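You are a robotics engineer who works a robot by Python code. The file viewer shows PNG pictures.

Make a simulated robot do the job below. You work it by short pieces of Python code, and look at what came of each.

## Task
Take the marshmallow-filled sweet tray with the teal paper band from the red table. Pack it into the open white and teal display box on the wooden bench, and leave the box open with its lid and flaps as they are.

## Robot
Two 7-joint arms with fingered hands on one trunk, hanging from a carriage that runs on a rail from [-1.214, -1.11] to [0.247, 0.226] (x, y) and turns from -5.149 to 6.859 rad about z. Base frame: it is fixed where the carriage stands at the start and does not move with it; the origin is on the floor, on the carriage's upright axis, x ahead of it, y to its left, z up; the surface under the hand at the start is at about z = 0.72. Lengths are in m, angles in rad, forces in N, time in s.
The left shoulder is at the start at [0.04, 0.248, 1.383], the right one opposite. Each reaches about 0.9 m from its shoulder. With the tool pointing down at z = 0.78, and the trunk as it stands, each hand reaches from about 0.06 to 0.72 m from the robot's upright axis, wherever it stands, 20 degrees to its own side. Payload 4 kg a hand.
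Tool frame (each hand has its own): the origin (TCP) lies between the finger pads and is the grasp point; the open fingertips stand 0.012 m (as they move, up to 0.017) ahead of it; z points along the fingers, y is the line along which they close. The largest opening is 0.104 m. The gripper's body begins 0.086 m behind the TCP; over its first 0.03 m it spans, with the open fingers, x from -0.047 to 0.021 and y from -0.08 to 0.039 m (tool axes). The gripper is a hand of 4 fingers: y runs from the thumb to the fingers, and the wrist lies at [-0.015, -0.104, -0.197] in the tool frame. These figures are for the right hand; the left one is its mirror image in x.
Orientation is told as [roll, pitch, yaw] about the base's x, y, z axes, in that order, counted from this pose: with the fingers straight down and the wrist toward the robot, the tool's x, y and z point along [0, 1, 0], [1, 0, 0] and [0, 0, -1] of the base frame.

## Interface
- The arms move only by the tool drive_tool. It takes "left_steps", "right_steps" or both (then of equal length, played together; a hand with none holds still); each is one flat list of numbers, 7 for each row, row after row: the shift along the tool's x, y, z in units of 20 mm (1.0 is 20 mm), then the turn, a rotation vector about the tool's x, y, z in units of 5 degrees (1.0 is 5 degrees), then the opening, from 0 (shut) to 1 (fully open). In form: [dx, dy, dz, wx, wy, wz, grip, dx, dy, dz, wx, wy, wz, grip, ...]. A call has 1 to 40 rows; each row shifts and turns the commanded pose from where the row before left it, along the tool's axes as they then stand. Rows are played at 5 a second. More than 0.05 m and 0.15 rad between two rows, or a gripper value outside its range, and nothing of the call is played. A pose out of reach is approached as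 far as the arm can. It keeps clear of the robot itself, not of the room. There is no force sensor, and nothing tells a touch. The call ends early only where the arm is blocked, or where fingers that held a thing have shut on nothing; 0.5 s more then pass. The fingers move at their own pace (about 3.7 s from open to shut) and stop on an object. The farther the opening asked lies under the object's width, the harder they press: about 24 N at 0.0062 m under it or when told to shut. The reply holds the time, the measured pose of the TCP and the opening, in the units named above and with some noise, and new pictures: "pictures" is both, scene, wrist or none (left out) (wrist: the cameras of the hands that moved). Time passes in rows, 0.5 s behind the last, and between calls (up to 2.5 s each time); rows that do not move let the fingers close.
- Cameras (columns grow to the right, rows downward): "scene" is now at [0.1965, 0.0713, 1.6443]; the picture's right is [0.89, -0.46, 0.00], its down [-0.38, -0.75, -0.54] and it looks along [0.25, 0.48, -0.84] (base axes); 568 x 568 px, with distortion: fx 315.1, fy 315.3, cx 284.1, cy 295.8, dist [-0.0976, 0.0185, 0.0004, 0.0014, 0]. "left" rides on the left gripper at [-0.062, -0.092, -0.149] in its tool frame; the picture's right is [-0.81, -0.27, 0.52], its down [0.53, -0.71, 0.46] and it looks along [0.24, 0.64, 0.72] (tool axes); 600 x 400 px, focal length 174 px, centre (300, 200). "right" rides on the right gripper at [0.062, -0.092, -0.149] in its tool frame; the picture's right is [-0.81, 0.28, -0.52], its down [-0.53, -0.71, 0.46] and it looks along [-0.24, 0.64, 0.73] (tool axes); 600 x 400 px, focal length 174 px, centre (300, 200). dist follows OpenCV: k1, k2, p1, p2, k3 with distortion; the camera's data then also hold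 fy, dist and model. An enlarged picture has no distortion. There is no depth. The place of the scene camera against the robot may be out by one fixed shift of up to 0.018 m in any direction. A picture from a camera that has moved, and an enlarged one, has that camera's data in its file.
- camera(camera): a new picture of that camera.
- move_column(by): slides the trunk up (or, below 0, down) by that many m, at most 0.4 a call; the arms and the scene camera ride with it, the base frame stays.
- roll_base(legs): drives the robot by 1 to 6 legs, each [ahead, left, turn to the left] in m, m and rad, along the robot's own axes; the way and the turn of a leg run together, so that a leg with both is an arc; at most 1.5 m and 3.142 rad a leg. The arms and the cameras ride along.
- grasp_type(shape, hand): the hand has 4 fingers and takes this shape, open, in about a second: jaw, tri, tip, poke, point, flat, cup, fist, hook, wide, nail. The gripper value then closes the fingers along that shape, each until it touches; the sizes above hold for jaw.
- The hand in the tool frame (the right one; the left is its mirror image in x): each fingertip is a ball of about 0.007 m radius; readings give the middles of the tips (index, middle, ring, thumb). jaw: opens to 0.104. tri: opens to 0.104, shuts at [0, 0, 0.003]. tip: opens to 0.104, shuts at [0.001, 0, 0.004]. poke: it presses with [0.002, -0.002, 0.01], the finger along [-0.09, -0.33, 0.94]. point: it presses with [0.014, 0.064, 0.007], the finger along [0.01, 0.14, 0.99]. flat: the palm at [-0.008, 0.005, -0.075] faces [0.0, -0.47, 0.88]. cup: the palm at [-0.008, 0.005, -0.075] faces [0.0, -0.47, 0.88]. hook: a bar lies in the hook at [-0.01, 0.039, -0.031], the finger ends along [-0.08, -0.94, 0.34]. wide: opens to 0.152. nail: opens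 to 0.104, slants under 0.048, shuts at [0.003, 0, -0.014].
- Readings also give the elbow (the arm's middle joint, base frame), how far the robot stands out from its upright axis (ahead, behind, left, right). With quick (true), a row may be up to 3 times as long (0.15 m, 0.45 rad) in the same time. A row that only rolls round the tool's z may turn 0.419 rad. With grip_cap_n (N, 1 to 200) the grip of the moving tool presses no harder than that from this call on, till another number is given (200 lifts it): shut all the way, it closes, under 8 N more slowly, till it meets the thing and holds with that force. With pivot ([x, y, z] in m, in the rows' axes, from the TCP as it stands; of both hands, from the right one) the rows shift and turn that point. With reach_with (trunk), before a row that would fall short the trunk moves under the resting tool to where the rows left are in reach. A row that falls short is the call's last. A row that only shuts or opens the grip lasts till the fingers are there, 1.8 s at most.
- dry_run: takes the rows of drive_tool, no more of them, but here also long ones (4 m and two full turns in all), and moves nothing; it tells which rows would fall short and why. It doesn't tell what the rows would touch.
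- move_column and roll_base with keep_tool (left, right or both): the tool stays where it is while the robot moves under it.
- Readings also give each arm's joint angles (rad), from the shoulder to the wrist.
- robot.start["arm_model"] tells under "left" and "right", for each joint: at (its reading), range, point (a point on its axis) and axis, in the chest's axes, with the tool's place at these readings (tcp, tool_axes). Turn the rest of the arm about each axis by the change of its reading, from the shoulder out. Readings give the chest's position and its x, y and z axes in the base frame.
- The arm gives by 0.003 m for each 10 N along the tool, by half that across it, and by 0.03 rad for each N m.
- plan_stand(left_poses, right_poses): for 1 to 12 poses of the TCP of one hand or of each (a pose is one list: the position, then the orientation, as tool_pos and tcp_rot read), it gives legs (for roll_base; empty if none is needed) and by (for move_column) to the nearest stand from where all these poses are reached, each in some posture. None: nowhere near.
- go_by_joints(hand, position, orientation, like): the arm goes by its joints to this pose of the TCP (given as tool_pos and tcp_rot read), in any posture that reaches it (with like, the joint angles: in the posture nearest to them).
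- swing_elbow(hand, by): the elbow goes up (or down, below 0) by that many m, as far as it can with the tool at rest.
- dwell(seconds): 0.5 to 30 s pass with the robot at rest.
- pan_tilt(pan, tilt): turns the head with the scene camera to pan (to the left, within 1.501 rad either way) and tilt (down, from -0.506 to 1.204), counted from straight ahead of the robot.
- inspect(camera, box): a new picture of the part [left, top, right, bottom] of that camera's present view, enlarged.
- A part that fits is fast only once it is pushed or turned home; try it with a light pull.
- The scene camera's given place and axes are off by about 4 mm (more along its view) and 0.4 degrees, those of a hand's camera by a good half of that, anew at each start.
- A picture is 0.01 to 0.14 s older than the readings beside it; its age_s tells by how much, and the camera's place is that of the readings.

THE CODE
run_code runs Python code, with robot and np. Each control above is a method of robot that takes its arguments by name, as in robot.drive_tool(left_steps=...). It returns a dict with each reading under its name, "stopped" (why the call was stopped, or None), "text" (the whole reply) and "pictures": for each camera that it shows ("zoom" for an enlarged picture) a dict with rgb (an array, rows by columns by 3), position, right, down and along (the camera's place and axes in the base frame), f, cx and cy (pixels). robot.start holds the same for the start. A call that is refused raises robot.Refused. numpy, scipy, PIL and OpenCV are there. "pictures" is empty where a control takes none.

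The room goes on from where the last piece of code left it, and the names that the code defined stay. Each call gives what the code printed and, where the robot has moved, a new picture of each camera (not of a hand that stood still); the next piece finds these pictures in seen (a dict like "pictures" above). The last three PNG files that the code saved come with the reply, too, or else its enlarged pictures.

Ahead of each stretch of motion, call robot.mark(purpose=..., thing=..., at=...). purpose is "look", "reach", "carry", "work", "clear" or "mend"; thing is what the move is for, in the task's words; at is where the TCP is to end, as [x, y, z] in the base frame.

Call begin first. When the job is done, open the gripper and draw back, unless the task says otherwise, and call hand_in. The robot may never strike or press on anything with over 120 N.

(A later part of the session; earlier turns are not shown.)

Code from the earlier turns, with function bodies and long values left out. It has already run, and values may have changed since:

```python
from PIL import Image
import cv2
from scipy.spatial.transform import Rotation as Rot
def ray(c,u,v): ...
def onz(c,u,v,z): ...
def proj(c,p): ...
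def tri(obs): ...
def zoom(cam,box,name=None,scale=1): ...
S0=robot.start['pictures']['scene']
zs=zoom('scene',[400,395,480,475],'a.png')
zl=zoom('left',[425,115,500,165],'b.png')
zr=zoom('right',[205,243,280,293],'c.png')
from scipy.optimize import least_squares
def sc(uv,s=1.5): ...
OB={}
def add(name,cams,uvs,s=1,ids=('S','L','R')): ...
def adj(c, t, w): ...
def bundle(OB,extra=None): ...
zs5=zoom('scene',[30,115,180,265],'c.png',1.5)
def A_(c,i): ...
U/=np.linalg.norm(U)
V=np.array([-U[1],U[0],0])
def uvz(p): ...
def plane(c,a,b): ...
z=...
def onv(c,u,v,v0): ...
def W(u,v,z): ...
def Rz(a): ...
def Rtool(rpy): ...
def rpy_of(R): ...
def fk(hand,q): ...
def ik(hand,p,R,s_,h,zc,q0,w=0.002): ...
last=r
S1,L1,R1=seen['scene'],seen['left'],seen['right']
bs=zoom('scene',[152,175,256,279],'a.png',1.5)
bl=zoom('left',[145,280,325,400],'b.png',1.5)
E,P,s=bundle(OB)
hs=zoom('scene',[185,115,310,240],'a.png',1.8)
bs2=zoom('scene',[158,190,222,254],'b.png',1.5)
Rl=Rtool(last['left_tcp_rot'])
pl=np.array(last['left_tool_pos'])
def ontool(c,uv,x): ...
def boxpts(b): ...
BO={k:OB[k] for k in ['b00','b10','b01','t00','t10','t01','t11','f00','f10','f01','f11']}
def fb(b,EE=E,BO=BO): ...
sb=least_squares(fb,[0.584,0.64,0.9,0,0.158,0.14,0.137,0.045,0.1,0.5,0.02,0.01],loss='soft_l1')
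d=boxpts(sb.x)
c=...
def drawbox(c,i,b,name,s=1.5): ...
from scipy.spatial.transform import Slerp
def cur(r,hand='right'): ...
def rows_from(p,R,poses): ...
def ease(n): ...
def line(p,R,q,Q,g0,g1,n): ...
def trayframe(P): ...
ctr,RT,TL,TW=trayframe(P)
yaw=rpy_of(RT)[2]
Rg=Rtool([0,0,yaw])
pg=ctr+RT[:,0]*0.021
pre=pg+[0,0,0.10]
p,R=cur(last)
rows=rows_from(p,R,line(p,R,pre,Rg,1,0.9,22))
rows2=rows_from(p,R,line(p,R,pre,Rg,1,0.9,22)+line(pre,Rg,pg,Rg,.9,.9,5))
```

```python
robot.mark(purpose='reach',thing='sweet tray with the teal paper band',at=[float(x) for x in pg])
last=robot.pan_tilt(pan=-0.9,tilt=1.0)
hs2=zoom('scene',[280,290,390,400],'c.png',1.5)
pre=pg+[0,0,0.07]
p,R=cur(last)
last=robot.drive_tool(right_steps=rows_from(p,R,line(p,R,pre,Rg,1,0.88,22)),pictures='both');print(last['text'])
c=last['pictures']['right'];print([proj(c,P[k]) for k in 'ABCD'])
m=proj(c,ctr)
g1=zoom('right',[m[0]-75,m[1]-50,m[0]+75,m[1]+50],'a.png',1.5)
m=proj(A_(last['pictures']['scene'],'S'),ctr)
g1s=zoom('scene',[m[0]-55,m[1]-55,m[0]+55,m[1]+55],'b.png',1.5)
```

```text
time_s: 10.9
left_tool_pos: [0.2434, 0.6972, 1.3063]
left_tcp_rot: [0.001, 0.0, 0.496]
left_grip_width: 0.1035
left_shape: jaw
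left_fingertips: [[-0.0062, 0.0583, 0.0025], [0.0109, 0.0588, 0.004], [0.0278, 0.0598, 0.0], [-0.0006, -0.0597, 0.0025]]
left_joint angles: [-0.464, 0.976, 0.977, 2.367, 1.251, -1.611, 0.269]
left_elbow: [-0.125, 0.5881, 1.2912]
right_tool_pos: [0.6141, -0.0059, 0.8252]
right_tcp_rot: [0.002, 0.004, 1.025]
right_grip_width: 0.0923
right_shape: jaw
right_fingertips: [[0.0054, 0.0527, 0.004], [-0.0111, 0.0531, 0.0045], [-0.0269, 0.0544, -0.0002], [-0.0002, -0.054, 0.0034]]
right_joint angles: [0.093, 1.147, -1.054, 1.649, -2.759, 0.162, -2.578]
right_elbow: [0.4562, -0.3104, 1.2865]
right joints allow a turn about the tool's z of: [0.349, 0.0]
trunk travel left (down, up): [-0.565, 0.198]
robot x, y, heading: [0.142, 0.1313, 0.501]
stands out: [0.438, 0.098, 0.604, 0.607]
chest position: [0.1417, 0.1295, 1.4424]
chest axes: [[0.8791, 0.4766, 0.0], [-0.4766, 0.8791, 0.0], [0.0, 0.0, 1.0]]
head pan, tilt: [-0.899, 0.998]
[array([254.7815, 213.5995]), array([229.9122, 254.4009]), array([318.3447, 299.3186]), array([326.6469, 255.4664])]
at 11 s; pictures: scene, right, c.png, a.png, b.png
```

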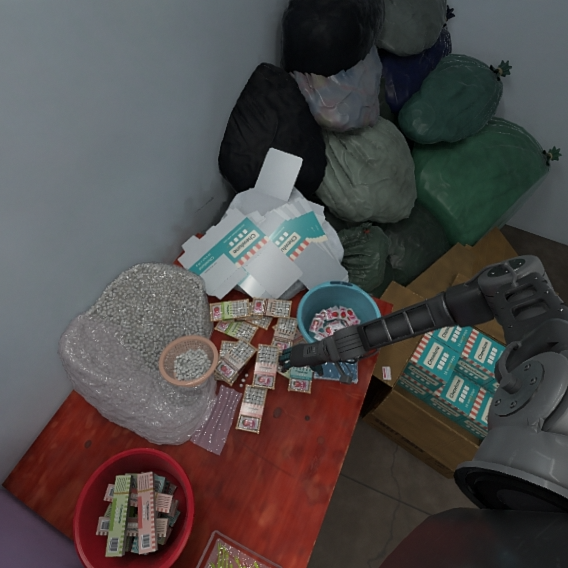

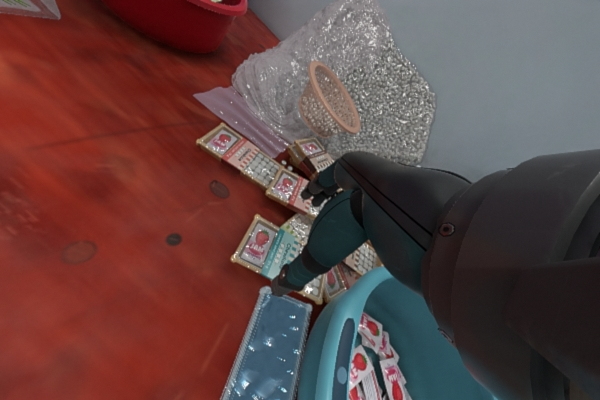

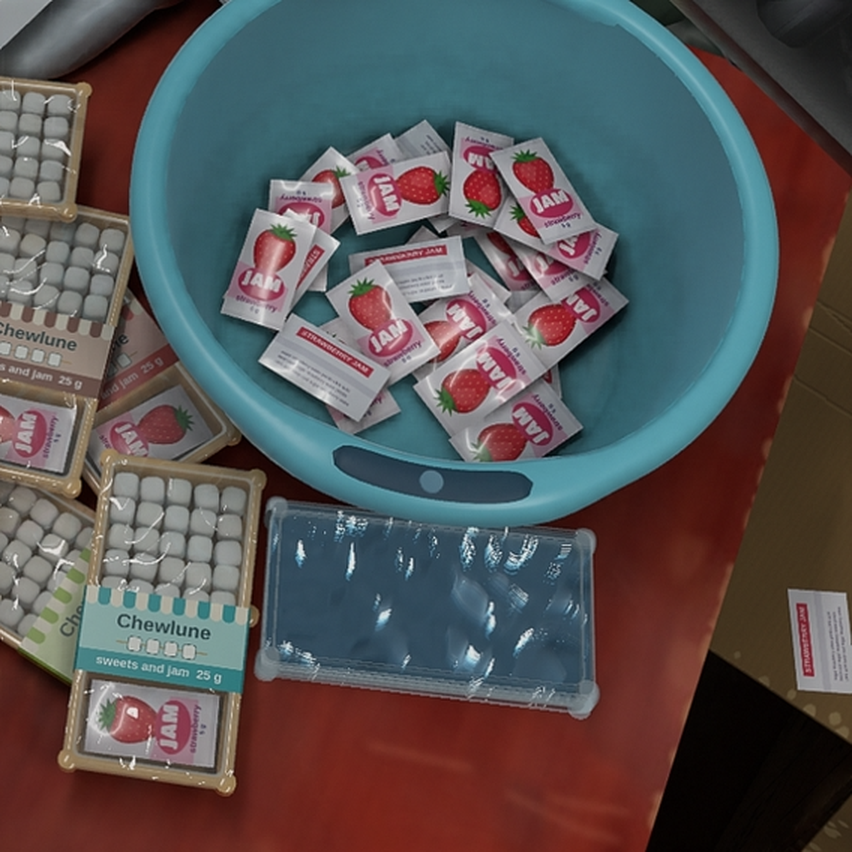

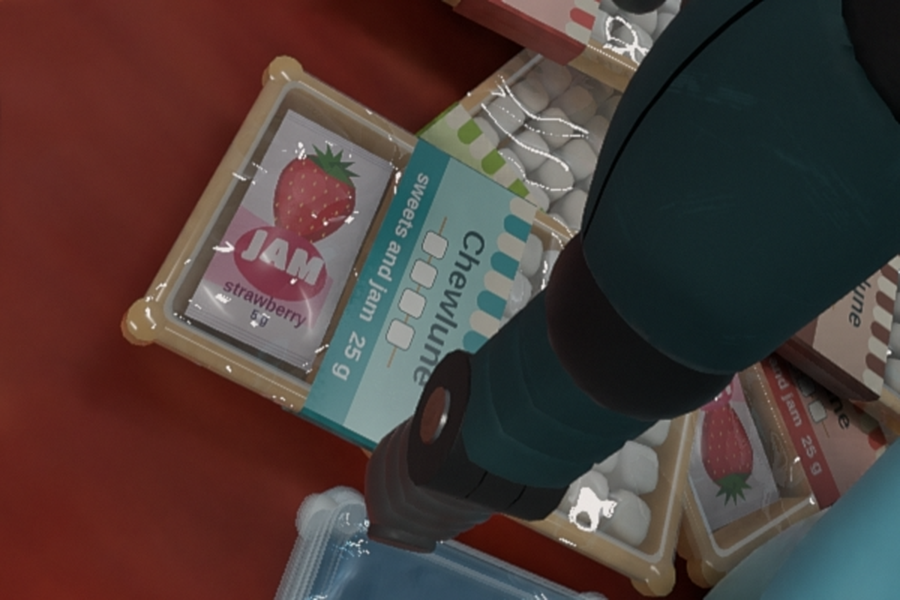

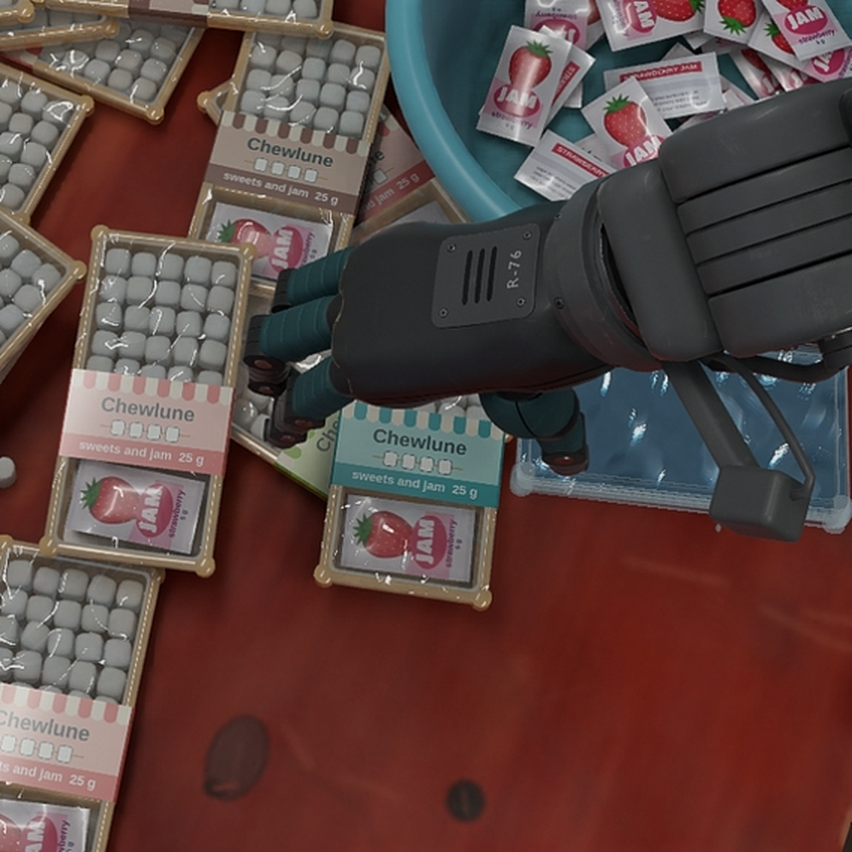

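```python
pre_read=last
g1b=zoom('right',[40,110,295,280],'a.png',1.5)
for k,uv in dict(A=(285,72),B=(143,320),C=(654,574),blue1=(326,512)).items(): add(k,[g1],[uv],1.5,'R')
for k,uv in dict(A=(67,761),B=(226,784),C=(257,478),D=(109,458),brownB=(71,489),red=(233,437),blue2=(276,508)).items(): add(k,[hs2],[uv],1.5,'S')
for k,uv in dict(A=(323,576),B=(482,599),p2B=(205,567),knot1=(236,757),knot2=(465,801)).items(): add(k,[g1s],[uv],1.5,'S')
g1['sig']=0.002;g1b['sig']=0.002
for k in ['knot1','knot2','knot3','p1A','p1B','p2B']: print(k,proj(g1b,P[k])*1.5)
```

```text
knot1 [623.5507 266.2693]
knot2 [456.3524 441.0179]
knot3 [112.0951 482.3922]
p1A [637.2791  38.6608]
p1B [548.7451  93.7426]
p2B [798.6834 275.9106]
at 11 s; pictures: a.png
```

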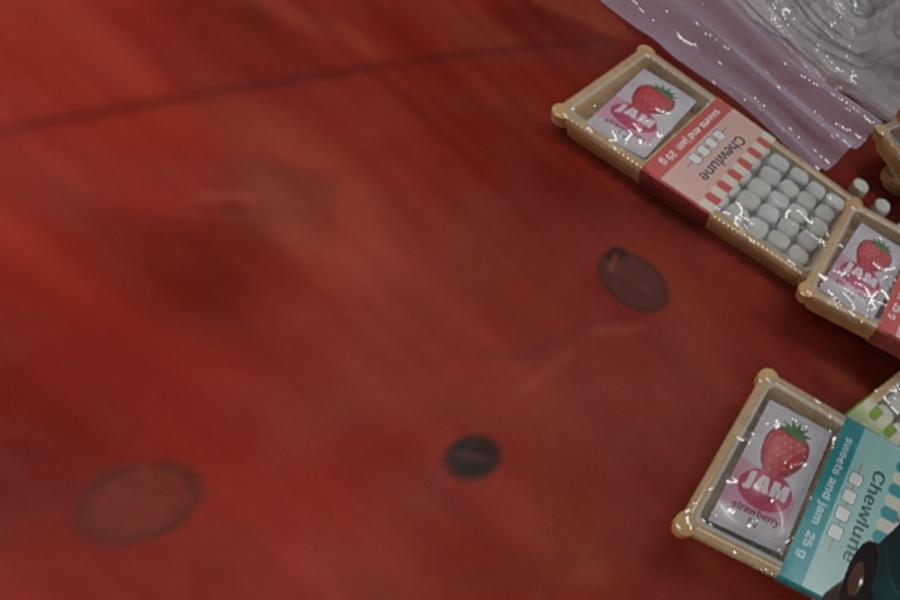

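```python
for k,uv in dict(knot1=(633,279),knot2=(472,457),knot3=(140,501),p1A=(645,53),p1B=(560,113),p2B=(806,293)).items(): add(k,[g1b],[uv],1.5,'R')
for k in ['f01','f11']: OB[k]=[o for o in OB[k] if o[1] is not zs5]
OB_f01=OB.pop('f01');OB_b01=OB.pop('b01')
KNOWN=[]  # (id, cam, uv, point, sigma m)
KNOWN.append(('S',hs,sc((443,950),1.8),pl+Rl@np.array([-0.0006,-0.0597,0.0025]),0.002))
KNOWN.append(('S',hs,sc((912,808),1.8),pl+Rl@np.array([-0.0062,0.0583,0.0025]),0.002))
pr,Rr=cur(pre_read)
KNOWN.append(('S',g1s,sc((565,455)),pr+Rr@np.array(pre_read['right_fingertips'][3]),0.002))
KNOWN.append(('S',g1s,sc((287,428)),pr+Rr@np.array(pre_read['right_fingertips'][0]),0.002))
HEAD={}
def heading_of(c): return c.get('heading',0.0 if np.linalg.norm(c['position']-S0['position'])<0.01 else 0.5)
def vkey(i,c): return (i,)+tuple(np.round(c['position'],4))
def cadj(c,i,G,Vn=None):
    d=adj(c,G[i][:3],G[i][3:6])
    if i=='S': d['position']=d['position']+Rz(heading_of(c))@G['shift']
    Vn=G['views'].get(vkey(i,c))
    if Vn is not None: d=adj(d,Vn[:3],Vn[3:])
    return d
def bundle2(OB,nx=0,x0e=(),extra=None,P0=None):
    names=list(OB);views=sorted({vkey(i,c) for n in names for i,c,uv in OB[n]}|{vkey(k[0],k[1]) for k in KNOWN})
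    nv=len(views);o=21+6*nv
    x0=np.concatenate([np.zeros(o)]+[(P0[n] if P0 and n in P0 else tri([(c,*uv) for i,c,uv in OB[n]])[0]) for n in names]+[np.array(x0e,float)])
    def un(x):
        G={'S':x[:6],'L':x[6:12],'R':x[12:18],'shift':x[18:21],'views':{v:x[21+6*k:27+6*k] for k,v in enumerate(views)}}
        return G,{n:x[o+3*k:o+3+3*k] for k,n in enumerate(names)},x[o+3*len(names):]
    def f(x):
        G,PP,xe=un(x);cache={}
        def ca(c,i):
            if id(c) not in cache: cache[id(c)]=cadj(c,i,G)
            return cache[id(c)]
        r=[G['S'][:3]/0.003,G['S'][3:]/0.005,G['shift']/0.007]
        for i in 'LR': r+=[G[i][:3]/0.0017,G[i][3:]/0.003]
        for v in views: r+=[G['views'][v][:3]/0.0007,G['views'][v][3:]/0.0015]
        for n in names:
            for i,c,uv in OB[n]: r.append((proj(ca(c,i),PP[n])-uv)/c['f']/c.get('sig',0.0008))
        for i,c,uv,pt,sg in KNOWN: r.append((proj(ca(c,i),pt)-uv)/c['f']*np.linalg.norm(pt-c['position'])/sg)
        r.append(np.array([(PP['knot1'][2]-PP[k][2])/0.0005 for k in ('knot2','knot3','knot4')]))
        if extra: r+=extra(PP,xe,ca)
        return np.concatenate(r)
    s=least_squares(f,x0,loss='soft_l1',f_scale=2.0,x_scale=0.003,max_nfev=25)
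    return (*un(s.x),s)
G,P,_,s=bundle2(OB,P0=P)
print({k:G[k] for k in ('S','L','R','shift')},s.cost,len(s.fun)-len(s.x))
for v in G['views']: print(v[0],G['views'][v])
for k in P: print(k,P[k],uvz(P[k]))
ctr,RT,TL,TW=trayframe(P);print(ctr,rpy_of(RT),TL,TW)
```

```text
{'S': array([ 0.0003,  0.0025, -0.0023, -0.0019,  0.0079, -0.0057]), 'L': array([ 0.0004,  0.0001,  0.0043, -0.004 , -0.0022,  0.0031]), 'R': array([-0.0003, -0.0015, -0.0014, -0.0046,  0.    , -0.0026]), 'shift': array([-0.0012, -0.0055,  0.0031])} 66.61378454909472 166
L [-0.0002 -0.     -0.0001 -0.0003 -0.0004  0.0001]
L [ 0.0002  0.0001  0.0006 -0.0005 -0.0001  0.0006]
R [ 0.0002  0.0001 -0.0001 -0.0002  0.     -0.0006]
R [-0.0001 -0.     -0.0002 -0.0008 -0.0004  0.0005]
R [-0.0001 -0.0003  0.0001  0.0001  0.0003 -0.0005]
S [ 0.0004 -0.0001 -0.0001  0.0006  0.0014 -0.0007]
S [-0.0004  0.0002  0.0001 -0.0006 -0.0008 -0.0001]
S [-0.      0.     -0.     -0.0002 -0.0001  0.0001]
S [ 0.     -0.     -0.0001  0.0001  0.0002  0.0003]
A [0.5981 0.0413 0.7504] [ 0.4692 -0.3732  0.7504]
B [ 0.5638 -0.0133  0.7526] [ 0.4071 -0.3903  0.7526]
C [ 0.6752 -0.0813  0.7527] [ 0.4434 -0.5156  0.7527]
D [ 0.7095 -0.0269  0.7507] [ 0.5054 -0.4986  0.7507]
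blue1 [ 0.6056 -0.0538  0.7365] [ 0.4106 -0.4484  0.7365]
blue2 [ 0.6654 -0.0866  0.739 ] [ 0.4326 -0.5129  0.739 ]
brownB [ 0.7021 -0.0064  0.7534] [ 0.5138 -0.4785  0.7534]
red [ 0.7021 -0.0839  0.7384] [ 0.4615 -0.5357  0.7384]
knot1 [0.5523 0.0978 0.7223] [ 0.4736 -0.3005  0.7223]
knot2 [0.5023 0.0213 0.7221] [ 0.385  -0.3233  0.7221]
knot3 [0.4296 0.0119 0.7224] [ 0.3251 -0.2811  0.7224]
p1A [0.5546 0.2258 0.7349] [ 0.5617 -0.2077  0.7349]
p1B [0.5193 0.1722 0.7356] [ 0.4995 -0.2233  0.7356]
p1D [0.6647 0.1545 0.734 ] [ 0.5948 -0.3346  0.734 ]
p2B [0.619  0.0832 0.7523] [ 0.513  -0.3563  0.7523]
sheet [0.5038 0.2966 0.7219] [ 0.5719 -0.1211  0.7219]
m1 [0.6722 0.1719 0.7269] [ 0.6121 -0.3268  0.7269]
m3 [0.6956 0.1445 0.7273] [ 0.6108 -0.3627  0.7273]
gtr [0.5347 0.54   0.8393] [0.759  0.0377 0.8393]
gbr [0.5226 0.5047 0.8393] [0.7262 0.0198 0.8393]
ptr [0.5183 0.4888 0.8386] [0.7123 0.011  0.8386]
pbr [0.5117 0.4519 0.838 ] [ 0.6826 -0.0118  0.838 ]
pbl [0.3438 0.4832 0.8388] [0.5798 0.1246 0.8388]
forkend [0.2212 0.4431 0.723 ] [0.4623 0.1777 0.723 ]
forkend2 [0.1217 0.339  0.7213] [0.3186 0.168  0.7213]
knot4 [0.6754 0.6596 0.7223] [0.9436 0.031  0.7223]
handle [0.2004 0.4972 0.944 ] [0.4834 0.2317 0.944 ]
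b00 [-0.005   0.8691  0.8989] [0.5828 0.6447 0.8989]
b10 [0.1137 0.9775 0.899 ] [0.7435 0.6447 0.899 ]
t00 [-0.0029  0.8673  1.0302] [0.5832 0.642  1.0302]
t10 [0.1144 0.973  1.0311] [0.741  0.6408 1.0311]
f00 [0.0143 0.8764 1.0754] [0.6019 0.6371 1.0754]
f10 [0.1087 0.9651 1.0738] [0.7315 0.6389 1.0738]
f11 [0.0132 1.0671 1.0515] [0.7299 0.7785 1.0515]
t11 [0.0088 1.1016 1.0134] [0.7499 0.807  1.0134]
t01 [-0.1015  0.9744  1.03  ] [0.5826 0.7876 1.03  ]
lid1 [0.0413 1.0818 1.2107] [0.7605 0.7705 1.2107]
e1 [-0.1068  1.3319  0.9116] [0.82   1.055  0.9116]
e2 [-0.0654  1.2785  0.913 ] [0.8145 0.9877 0.913 ]
[ 0.6366 -0.0201  0.7516] [-0.0014  0.0325  1.022 ] 0.13048807235574883 0.06439993536527121
at 11 s; pictures: none, as the robot has not moved
```

```python
cmd=(pre.copy(),Rg.copy())
pg=ctr+RT[:,0]*0.019;pg[2]=0.7525
Rg2=Rtool([0,0.03,1.022])
robot.mark(purpose='reach',thing='sweet tray with the teal paper band',at=[float(x) for x in pg])
p,R=cur(last)
last=robot.drive_tool(right_steps=rows_from(p,R,line(p,R,pg,Rg2,0.88,0.82,7)),pictures='both')
def brief(r): print({k:r.get(k) for k in ['stopped','time_s','right_tool_pos','right_tcp_rot','right_grip_width','right_fingertips','right_joint angles','right_elbow','chest position','robot x, y, heading']})
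brief(last);print(pg)
g2=zoom('right',[195,150,405,290+40],'a.png',1.5)
m=proj(cadj(last['pictures']['scene'],'S',G),ctr)
g2s=zoom('scene',[m[0]-40,m[1]-40,m[0]+40,m[1]+40],'b.png',1.5)
```

```text
{'stopped': None, 'time_s': 12.8, 'right_tool_pos': [0.62, -0.011, 0.756], 'right_tcp_rot': [0.002, 0.02, 1.014], 'right_grip_width': 0.0861, 'right_fingertips': [[0.0062, 0.0486, 0.0042], [-0.0108, 0.0499, 0.0041], [-0.0273, 0.0505, 0.0006], [0.0001, -0.0509, 0.0031]], 'right_joint angles': [0.192, 0.972, -1.187, 1.347, -2.735, 0.047, -2.625], 'right_elbow': [0.4593, -0.2639, 1.2408], 'chest position': [0.1416, 0.1295, 1.4424], 'robot x, y, heading': [0.142, 0.1313, 0.501]}
[ 0.6204 -0.0101  0.7525]
at 13 s; pictures: scene, right, a.png, b.png
```

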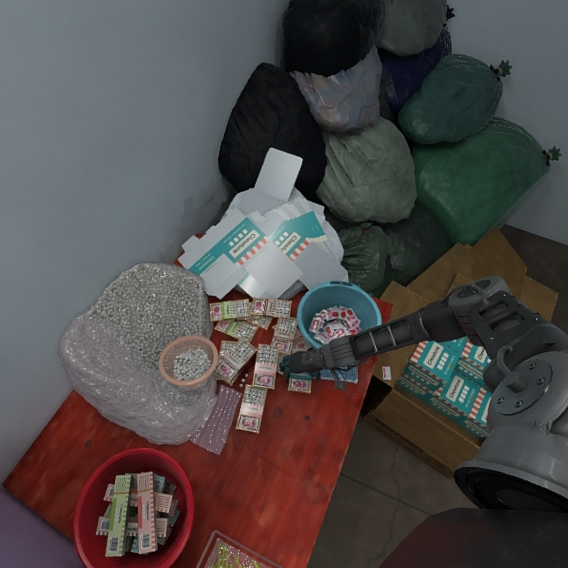

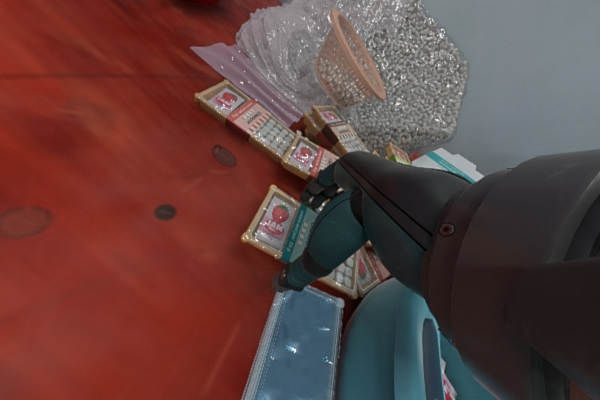

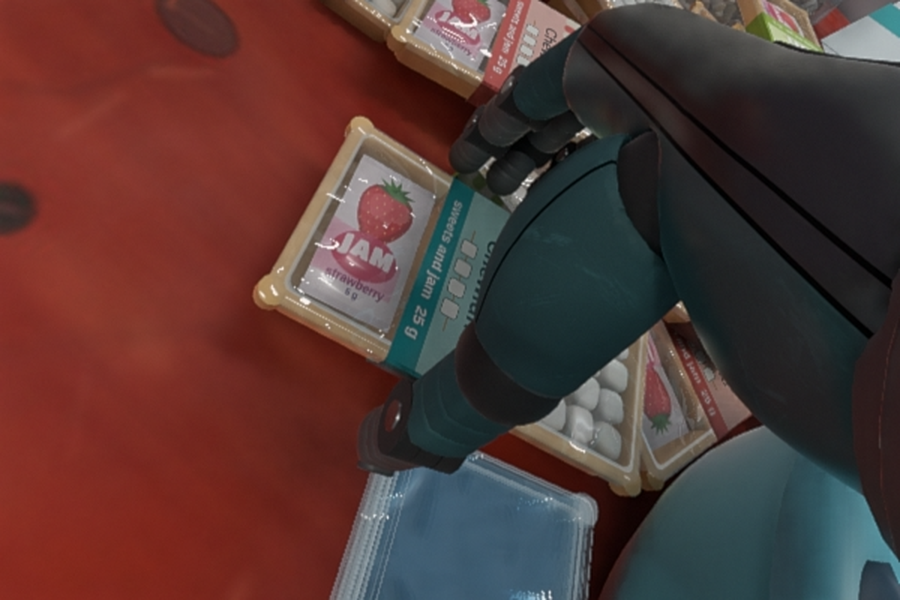

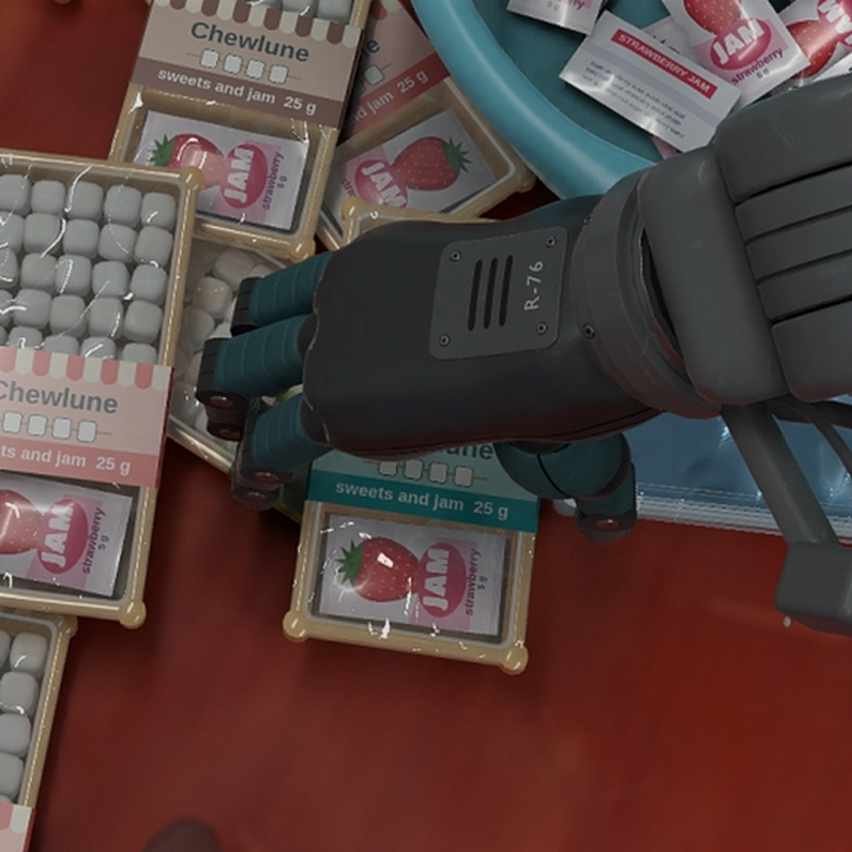

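```python
g2['sig']=0.002
o2=dict(A=(360,129),B=(267,294),C=(628,485))
ca=cadj(g2,'R',G)
for k in o2: print(k,proj(ca,P[k])*1.5,o2[k])
def tool_from_cam(c):
    M=np.array([c['right'],c['down'],c['along']]).T
    R=M@CM.T;return np.array(c['position'])-R@np.array([0.062,-0.092,-0.149]),R
c0=pre_read['pictures']['right'];CM=cur(pre_read)[1].T@np.array([c0['right'],c0['down'],c0['along']]).T
print(CM.T, cur(pre_read)[1].T@(c0['position']-cur(pre_read)[0]))
for c in (g1,last['pictures']['right'],g2,seen['right']):
    p,R=tool_from_cam(c);print(p,rpy_of(R))
TM={'A':np.array([TL/2,TW/2,0]),'B':np.array([TL/2,-TW/2,0]),'C':np.array([-TL/2,-TW/2,0]),'D':np.array([-TL/2,TW/2,0])}
def tray_in_tool(c,o,s=1.5,x0=(-0.02,0,0,0,0,0)):
    p,R=tool_from_cam(c);ca=cadj(c,'R',G)
    f=lambda x:np.concatenate([proj(ca,p+R@(x[:3]+Rot.from_rotvec(x[3:]).apply(TM[k])))-sc(o[k],s) for k in o])
    s_=least_squares(f,x0);return s_.x,s_.fun
print(tray_in_tool(g2,o2))
p,R=tool_from_cam(g2);print(R.T@(ctr-p))
```

```text
A [361.8271 134.0997] (360, 129)
B [271.4902 296.6531] (267, 294)
C [631.7418 487.3256] (628, 485)
[[-0.8125  0.2734 -0.5148]
 [-0.5299 -0.7145  0.457 ]
 [-0.2429  0.6441  0.7254]] [ 0.0608 -0.0935 -0.1485]
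[ 0.6144 -0.0078  0.8247] [0.002 0.004 1.025]
[ 0.6191 -0.0109  0.7535] [-0.0014  0.02    1.0164]
[ 0.6191 -0.0109  0.7535] [-0.0014  0.02    1.0164]
[ 0.6191 -0.0109  0.7535] [-0.0014  0.02    1.0164]
(array([-0.0184,  0.0023,  0.0022, -0.0399, -0.0187,  0.0008]), array([ 0.,  0.,  0.,  0., -0.,  0.]))
[-0.0197  0.0015  0.0018]
at 13 s; pictures: none, as the robot has not moved
```

```python
last=robot.drive_tool(right_steps=[0,0.08,0.125,0,0,0,0.76, 0,0,0,0,0,0,0.0],grip_cap_n=10,pictures='both');brief(last)
g3=zoom('right',[195,165,405,305],'a.png',1.5)
g3s=zoom('scene',[m[0]-40,m[1]-40,m[0]+40,m[1]+40],'b.png',1.5)
p,R=tool_from_cam(g3);print(p,rpy_of(R))
```

```text
{'stopped': None, 'time_s': 15.7, 'right_tool_pos': [0.6195, -0.0087, 0.7515], 'right_tcp_rot': [0.002, 0.02, 1.014], 'right_grip_width': 0.0639, 'right_fingertips': [[0.0053, 0.0371, 0.0045], [-0.0113, 0.0381, 0.0041], [-0.0274, 0.0372, 0.0001], [0.0002, -0.0414, 0.003]], 'right_joint angles': [0.197, 0.963, -1.192, 1.335, -2.735, 0.045, -2.627], 'right_elbow': [0.4587, -0.264, 1.2419], 'chest position': [0.1416, 0.1295, 1.4423], 'robot x, y, heading': [0.142, 0.1313, 0.501]}
[ 0.6202 -0.0102  0.7517] [-0.0012  0.0212  1.018 ]
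at 16 s; pictures: scene, right, a.png, b.png
```

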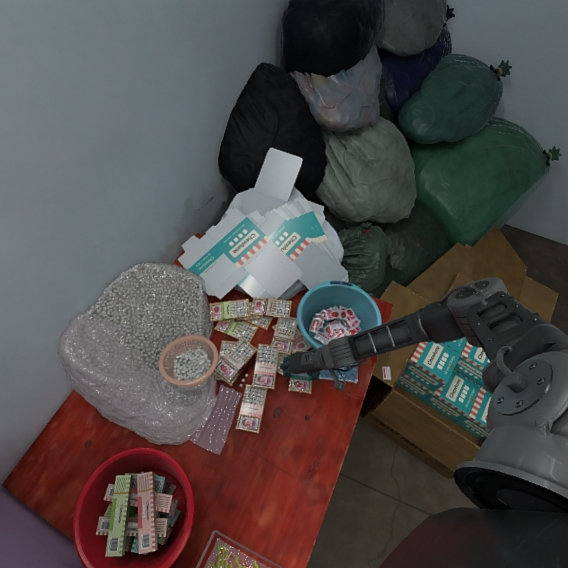

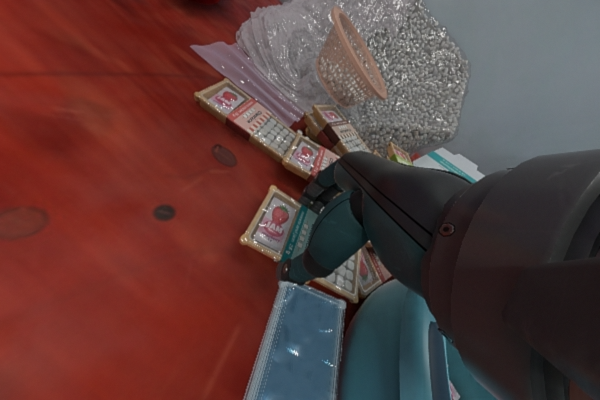

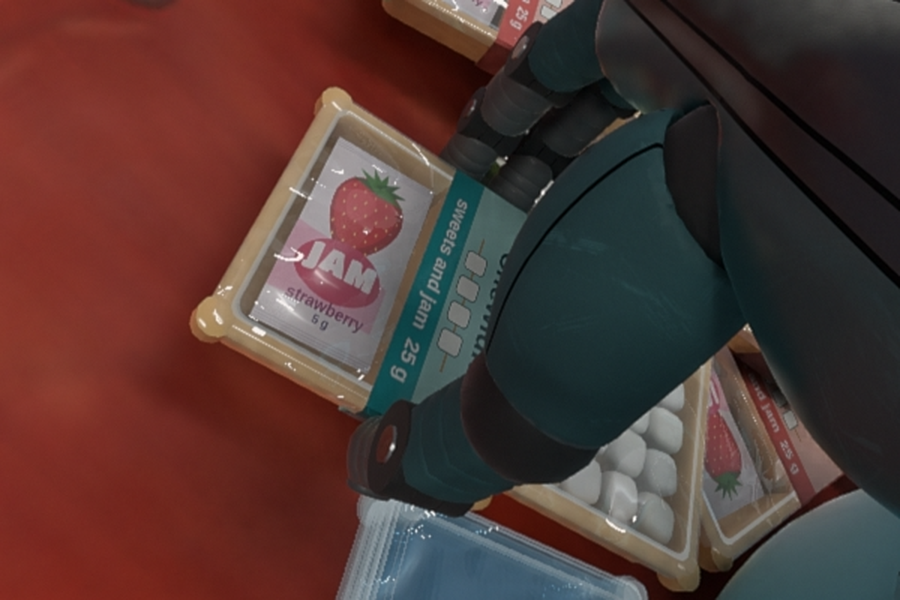

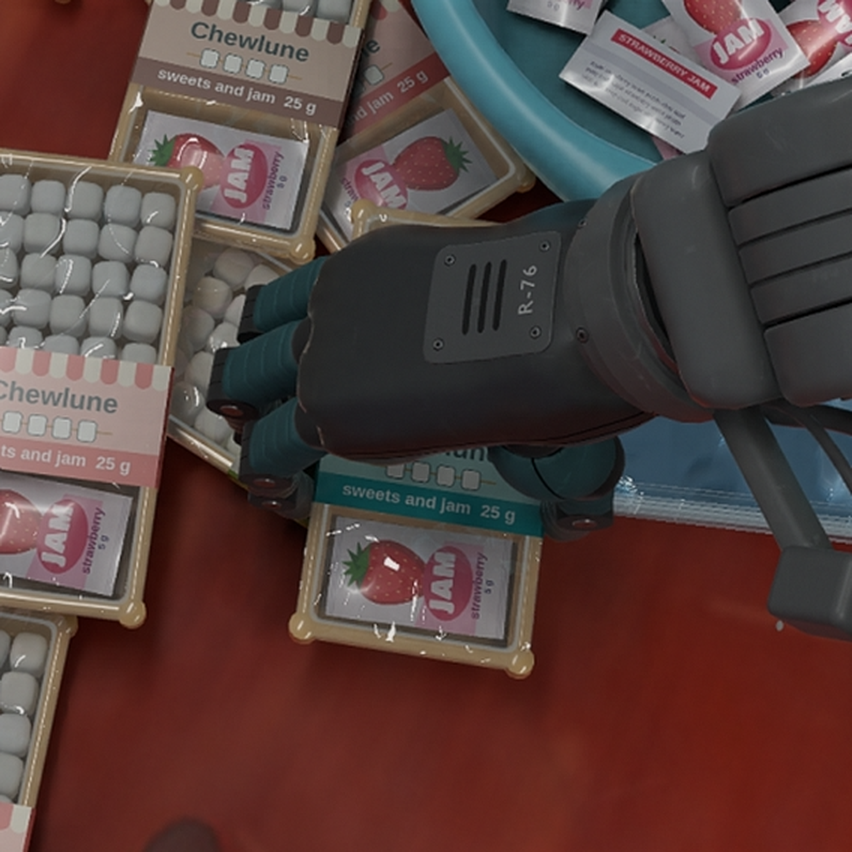

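```python
print('rack',uvz(onz(cadj(S1,'S',G),125,332,0)),uvz(onz(cadj(S1,'S',G),50,228,0.8)))
print(tray_in_tool(g3,dict(A=(335,102),B=(212,320),C=(682,575))))
place=W(0.644,0.712,0.925)
robot.mark(purpose='carry',thing='sweet tray with the teal paper band',at=[float(x) for x in place])
p,R=cur(last)
last=robot.drive_tool(right_steps=rows_from(p,R,line(p,R,p+[-0.002,0.002,0.06],R,0,0,6)),pictures='both');brief(last)
g4=zoom('right',[195,165,405,305],'a.png',1.5)
g4s=zoom('scene',[m[0]-55,m[1]-55,m[0]+55,m[1]+55],'b.png',1.5)
```

```text
rack [0.2113 1.2669 0.    ] [0.2539 1.3507 0.8   ]
(array([-0.0181, -0.0014, -0.0009, -0.0213,  0.0092,  0.0034]), array([ 0.,  0., -0., -0., -0.,  0.]))
{'stopped': None, 'time_s': 17.3, 'right_tool_pos': [0.6173, -0.0081, 0.8116], 'right_tcp_rot': [0.0, 0.028, 1.015], 'right_grip_width': 0.064, 'right_fingertips': [[0.0053, 0.0371, 0.0045], [-0.0113, 0.0381, 0.0041], [-0.0274, 0.0372, 0.0001], [0.0002, -0.0414, 0.003]], 'right_joint angles': [0.159, 1.119, -1.124, 1.595, -2.728, 0.169, -2.592], 'right_elbow': [0.462, -0.2962, 1.2789], 'chest position': [0.1416, 0.1295, 1.4424], 'robot x, y, heading': [0.142, 0.1313, 0.501]}
at 17 s; pictures: scene, right, a.png, b.png
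```

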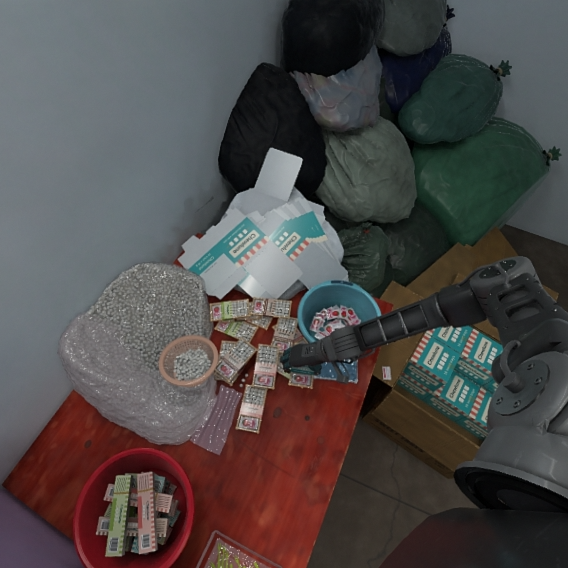

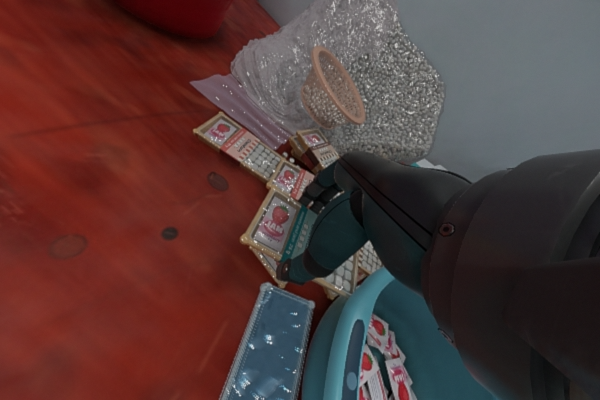

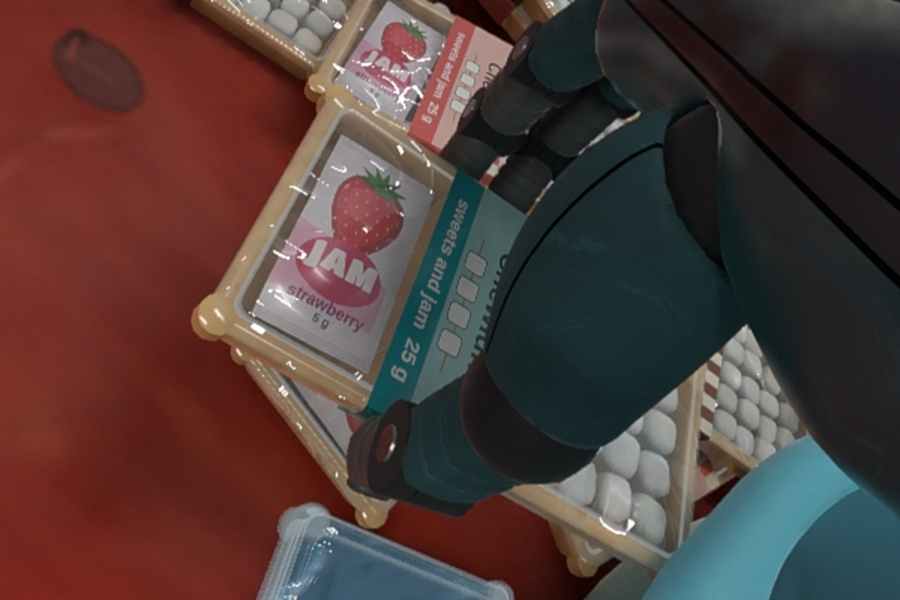

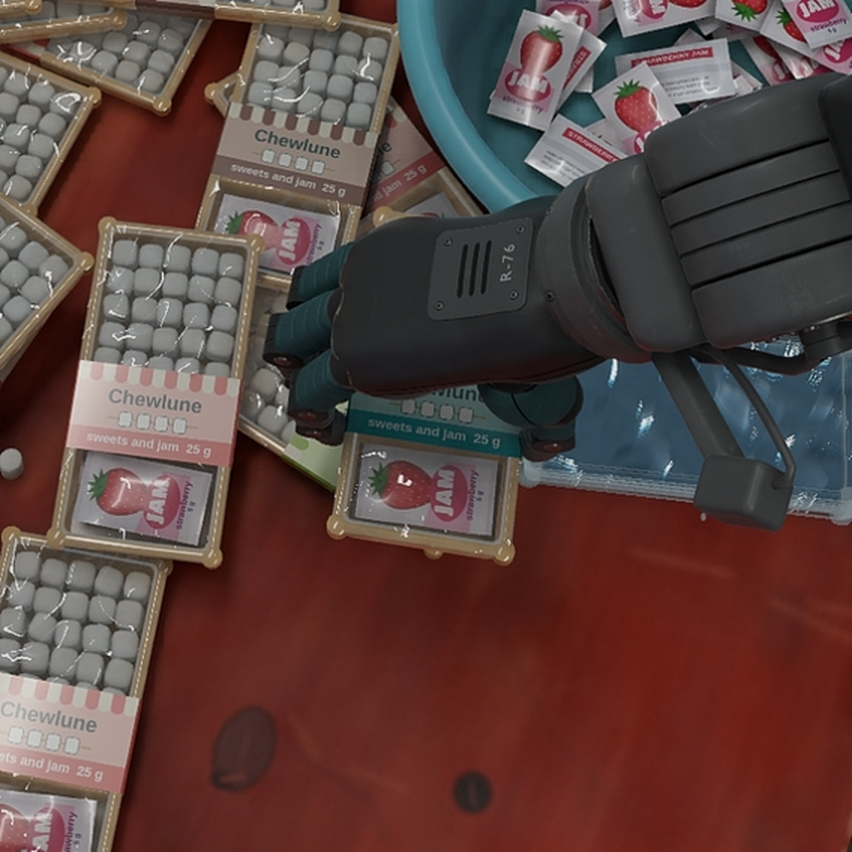

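```python
rim=[('S',hs2,[(131,205),(140,130),(175,50),(145,285),(180,360),(240,432),(300,480),(400,520),(500,527),(600,497),(700,432),(760,340),(777,260),(755,150),(700,55)],1.5),
     ('S',z if False else zs,[(454,470),(462,405),(485,340),(530,265),(565,230),(456,540)],1),
     ('R',zr,[(447,190),(452,120),(470,50),(495,3),(452,245),(475,305),(513,355)],1),
     ('R',g1,[(708,596),(760,545),(830,490),(897,443)],1.5),
     ('L',zl,[(216,3),(260,47),(330,80),(420,94),(500,90),(597,68)],1)]
def fr(x):
    r=[];th=np.linspace(0,2*np.pi,1500);C_=np.c_[x[0]+x[3]*np.cos(th),x[1]+x[3]*np.sin(th),np.full_like(th,x[2])]
    for i,c,uvs,s_ in rim[:4]:
        ca=cadj(c,i,G)
        for uv in uvs:
            o,d=ray(ca,*sc(uv,s_));r.append(np.linalg.norm(np.cross(C_-o,d),axis=1).min()-0.006)
    return np.array(r)
sr=least_squares(fr,[0.71,-0.19,0.83,0.10]);print(sr.x,np.round(sr.fun*1000,1))
p,R=cur(last)
for k in 'BCD':
    q=p+R@(TM[k]+[-0.018,-0.0015,0]);print(k,q,np.linalg.norm(q[:2]-sr.x[:2])-sr.x[3]-0.006)
# has the basin moved?
def warp(c,to):
    M=lambda c:np.array([[c['f'],0,c['cx']],[0,c['f'],c['cy']],[0,0,1]])
    return cv2.warpPerspective(c['rgb'],M(to)@np.linalg.inv(M(c)),to['rgb'].shape[1::-1])
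now=zoom('scene',[280,290,390,400])
Image.fromarray(np.hstack([now['rgb'],(0.5*now['rgb']+0.5*warp(hs2,now)).astype(np.uint8)])).resize((1704,852),Image.LANCZOS).save('a.png')
g4b=zoom('right',[300,245,420,325],'b.png',1.5)
```

```text
[ 0.7439 -0.2068  0.7807  0.1373] [-1.9 -0.1  3.5 -2.9 -2.6 -1.4  0.8  1.5  0.6 -3.5 -4.1 -3.2 -1.3  0.3
  4.3  2.1  0.9 -0.6  0.2  1.6  3.5  0.4 -1.8 -1.1  0.   3.4  4.2  3.1
  1.1 -1.2 -3.2 -1.4]
B [ 0.5594 -0.0118  0.8125] 0.12519473978427342
C [ 0.6702 -0.0806  0.8125] 0.0028141197395299185
D [ 0.7042 -0.026   0.8107] 0.041860649039572186
at 17 s; pictures: a.png, b.png
```

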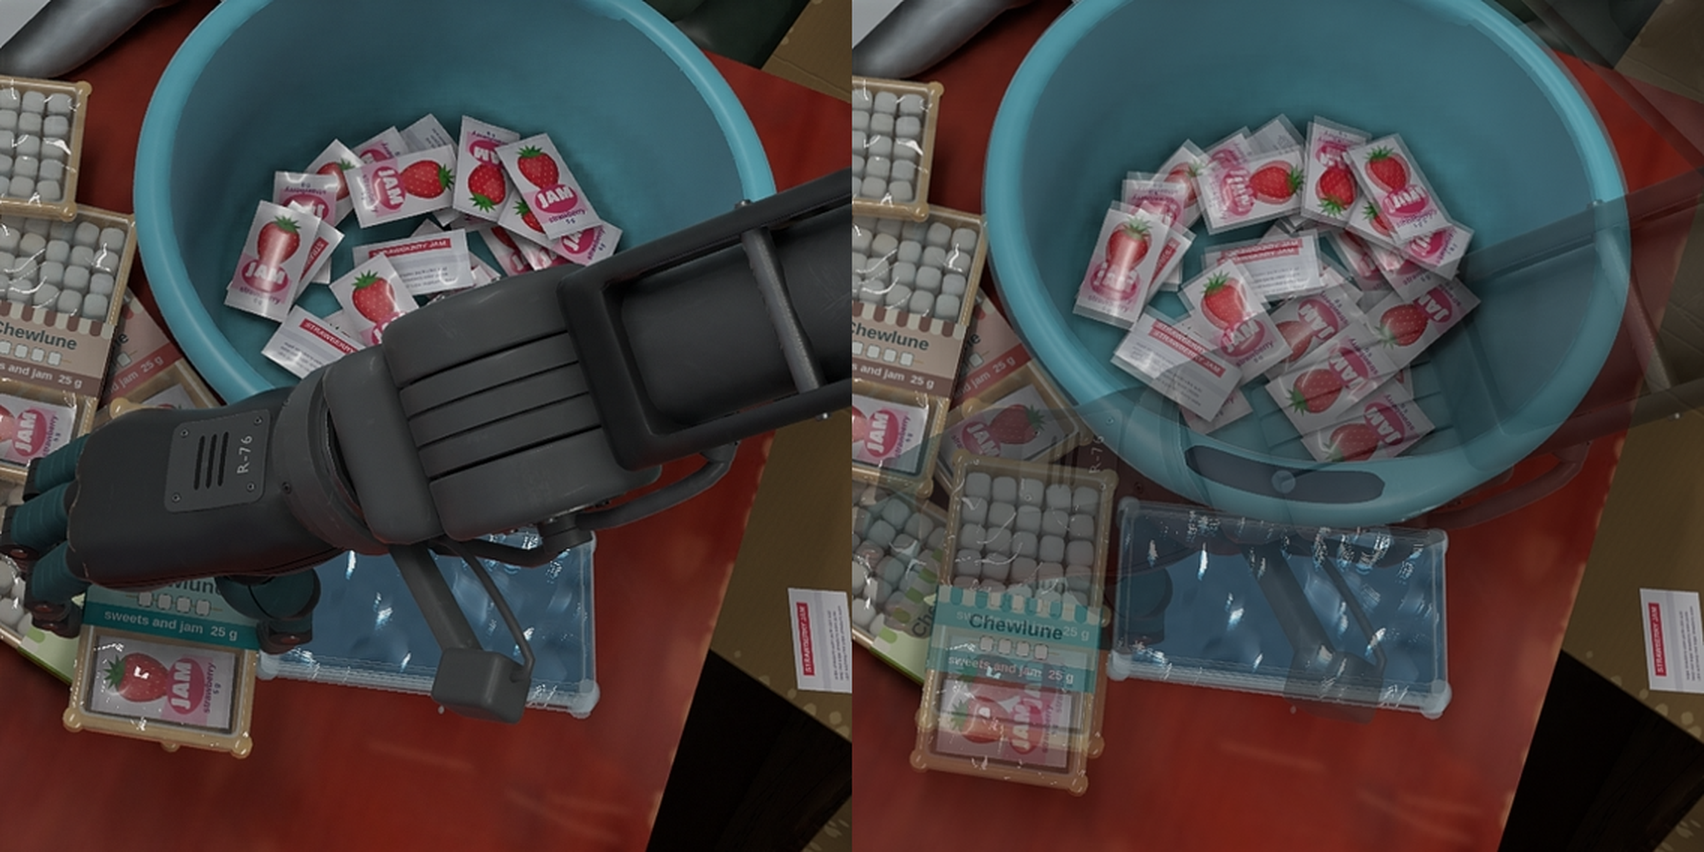

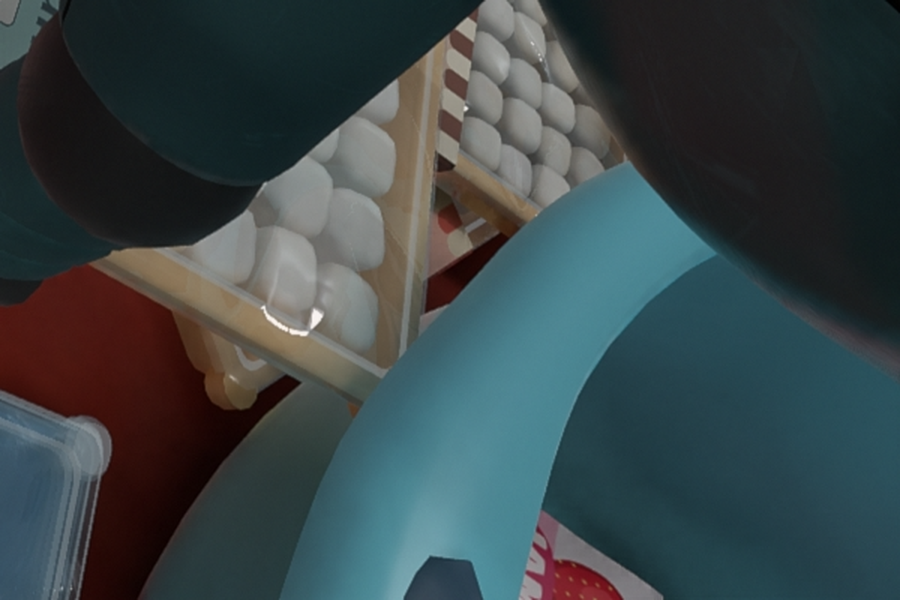

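```python
p,R=cur(last)
dv=np.array([-0.65,0.76,0])
way=[(0.002,-0.004),(0.007,-0.008),(0.016,-0.009),(0.028,-0.007),(0.039,-0.003),(0.045,0.0)]
robot.mark(purpose='mend',thing='sweet tray with the teal paper band',at=[float(x) for x in p+dv*0.045])
last=robot.drive_tool(right_steps=rows_from(p,R,[(p+dv*a+[0,0,b],R,0) for a,b in way]),pictures='both');brief(last)
g5=zoom('right',[195,165,405,305],'b.png',1.5)
now=zoom('scene',[280,290,390,400])
Image.fromarray(np.hstack([now['rgb'],(0.5*now['rgb']+0.5*warp(hs2,now)).astype(np.uint8)])).resize((1704,852),Image.LANCZOS).save('a.png')
```

```text
{'stopped': None, 'time_s': 19.0, 'right_tool_pos': [0.5892, 0.0273, 0.8109], 'right_tcp_rot': [0.0, 0.028, 1.015], 'right_grip_width': 0.0643, 'right_fingertips': [[0.0053, 0.0371, 0.0045], [-0.0113, 0.0381, 0.0041], [-0.0274, 0.0372, 0.0001], [0.0002, -0.0414, 0.003]], 'right_joint angles': [0.049, 1.045, -1.002, 1.662, -2.85, 0.278, -2.548], 'right_elbow': [0.4425, -0.2945, 1.2587], 'chest position': [0.1417, 0.1294, 1.4423], 'robot x, y, heading': [0.142, 0.1313, 0.501]}
at 19 s; pictures: scene, right, b.png, a.png
```

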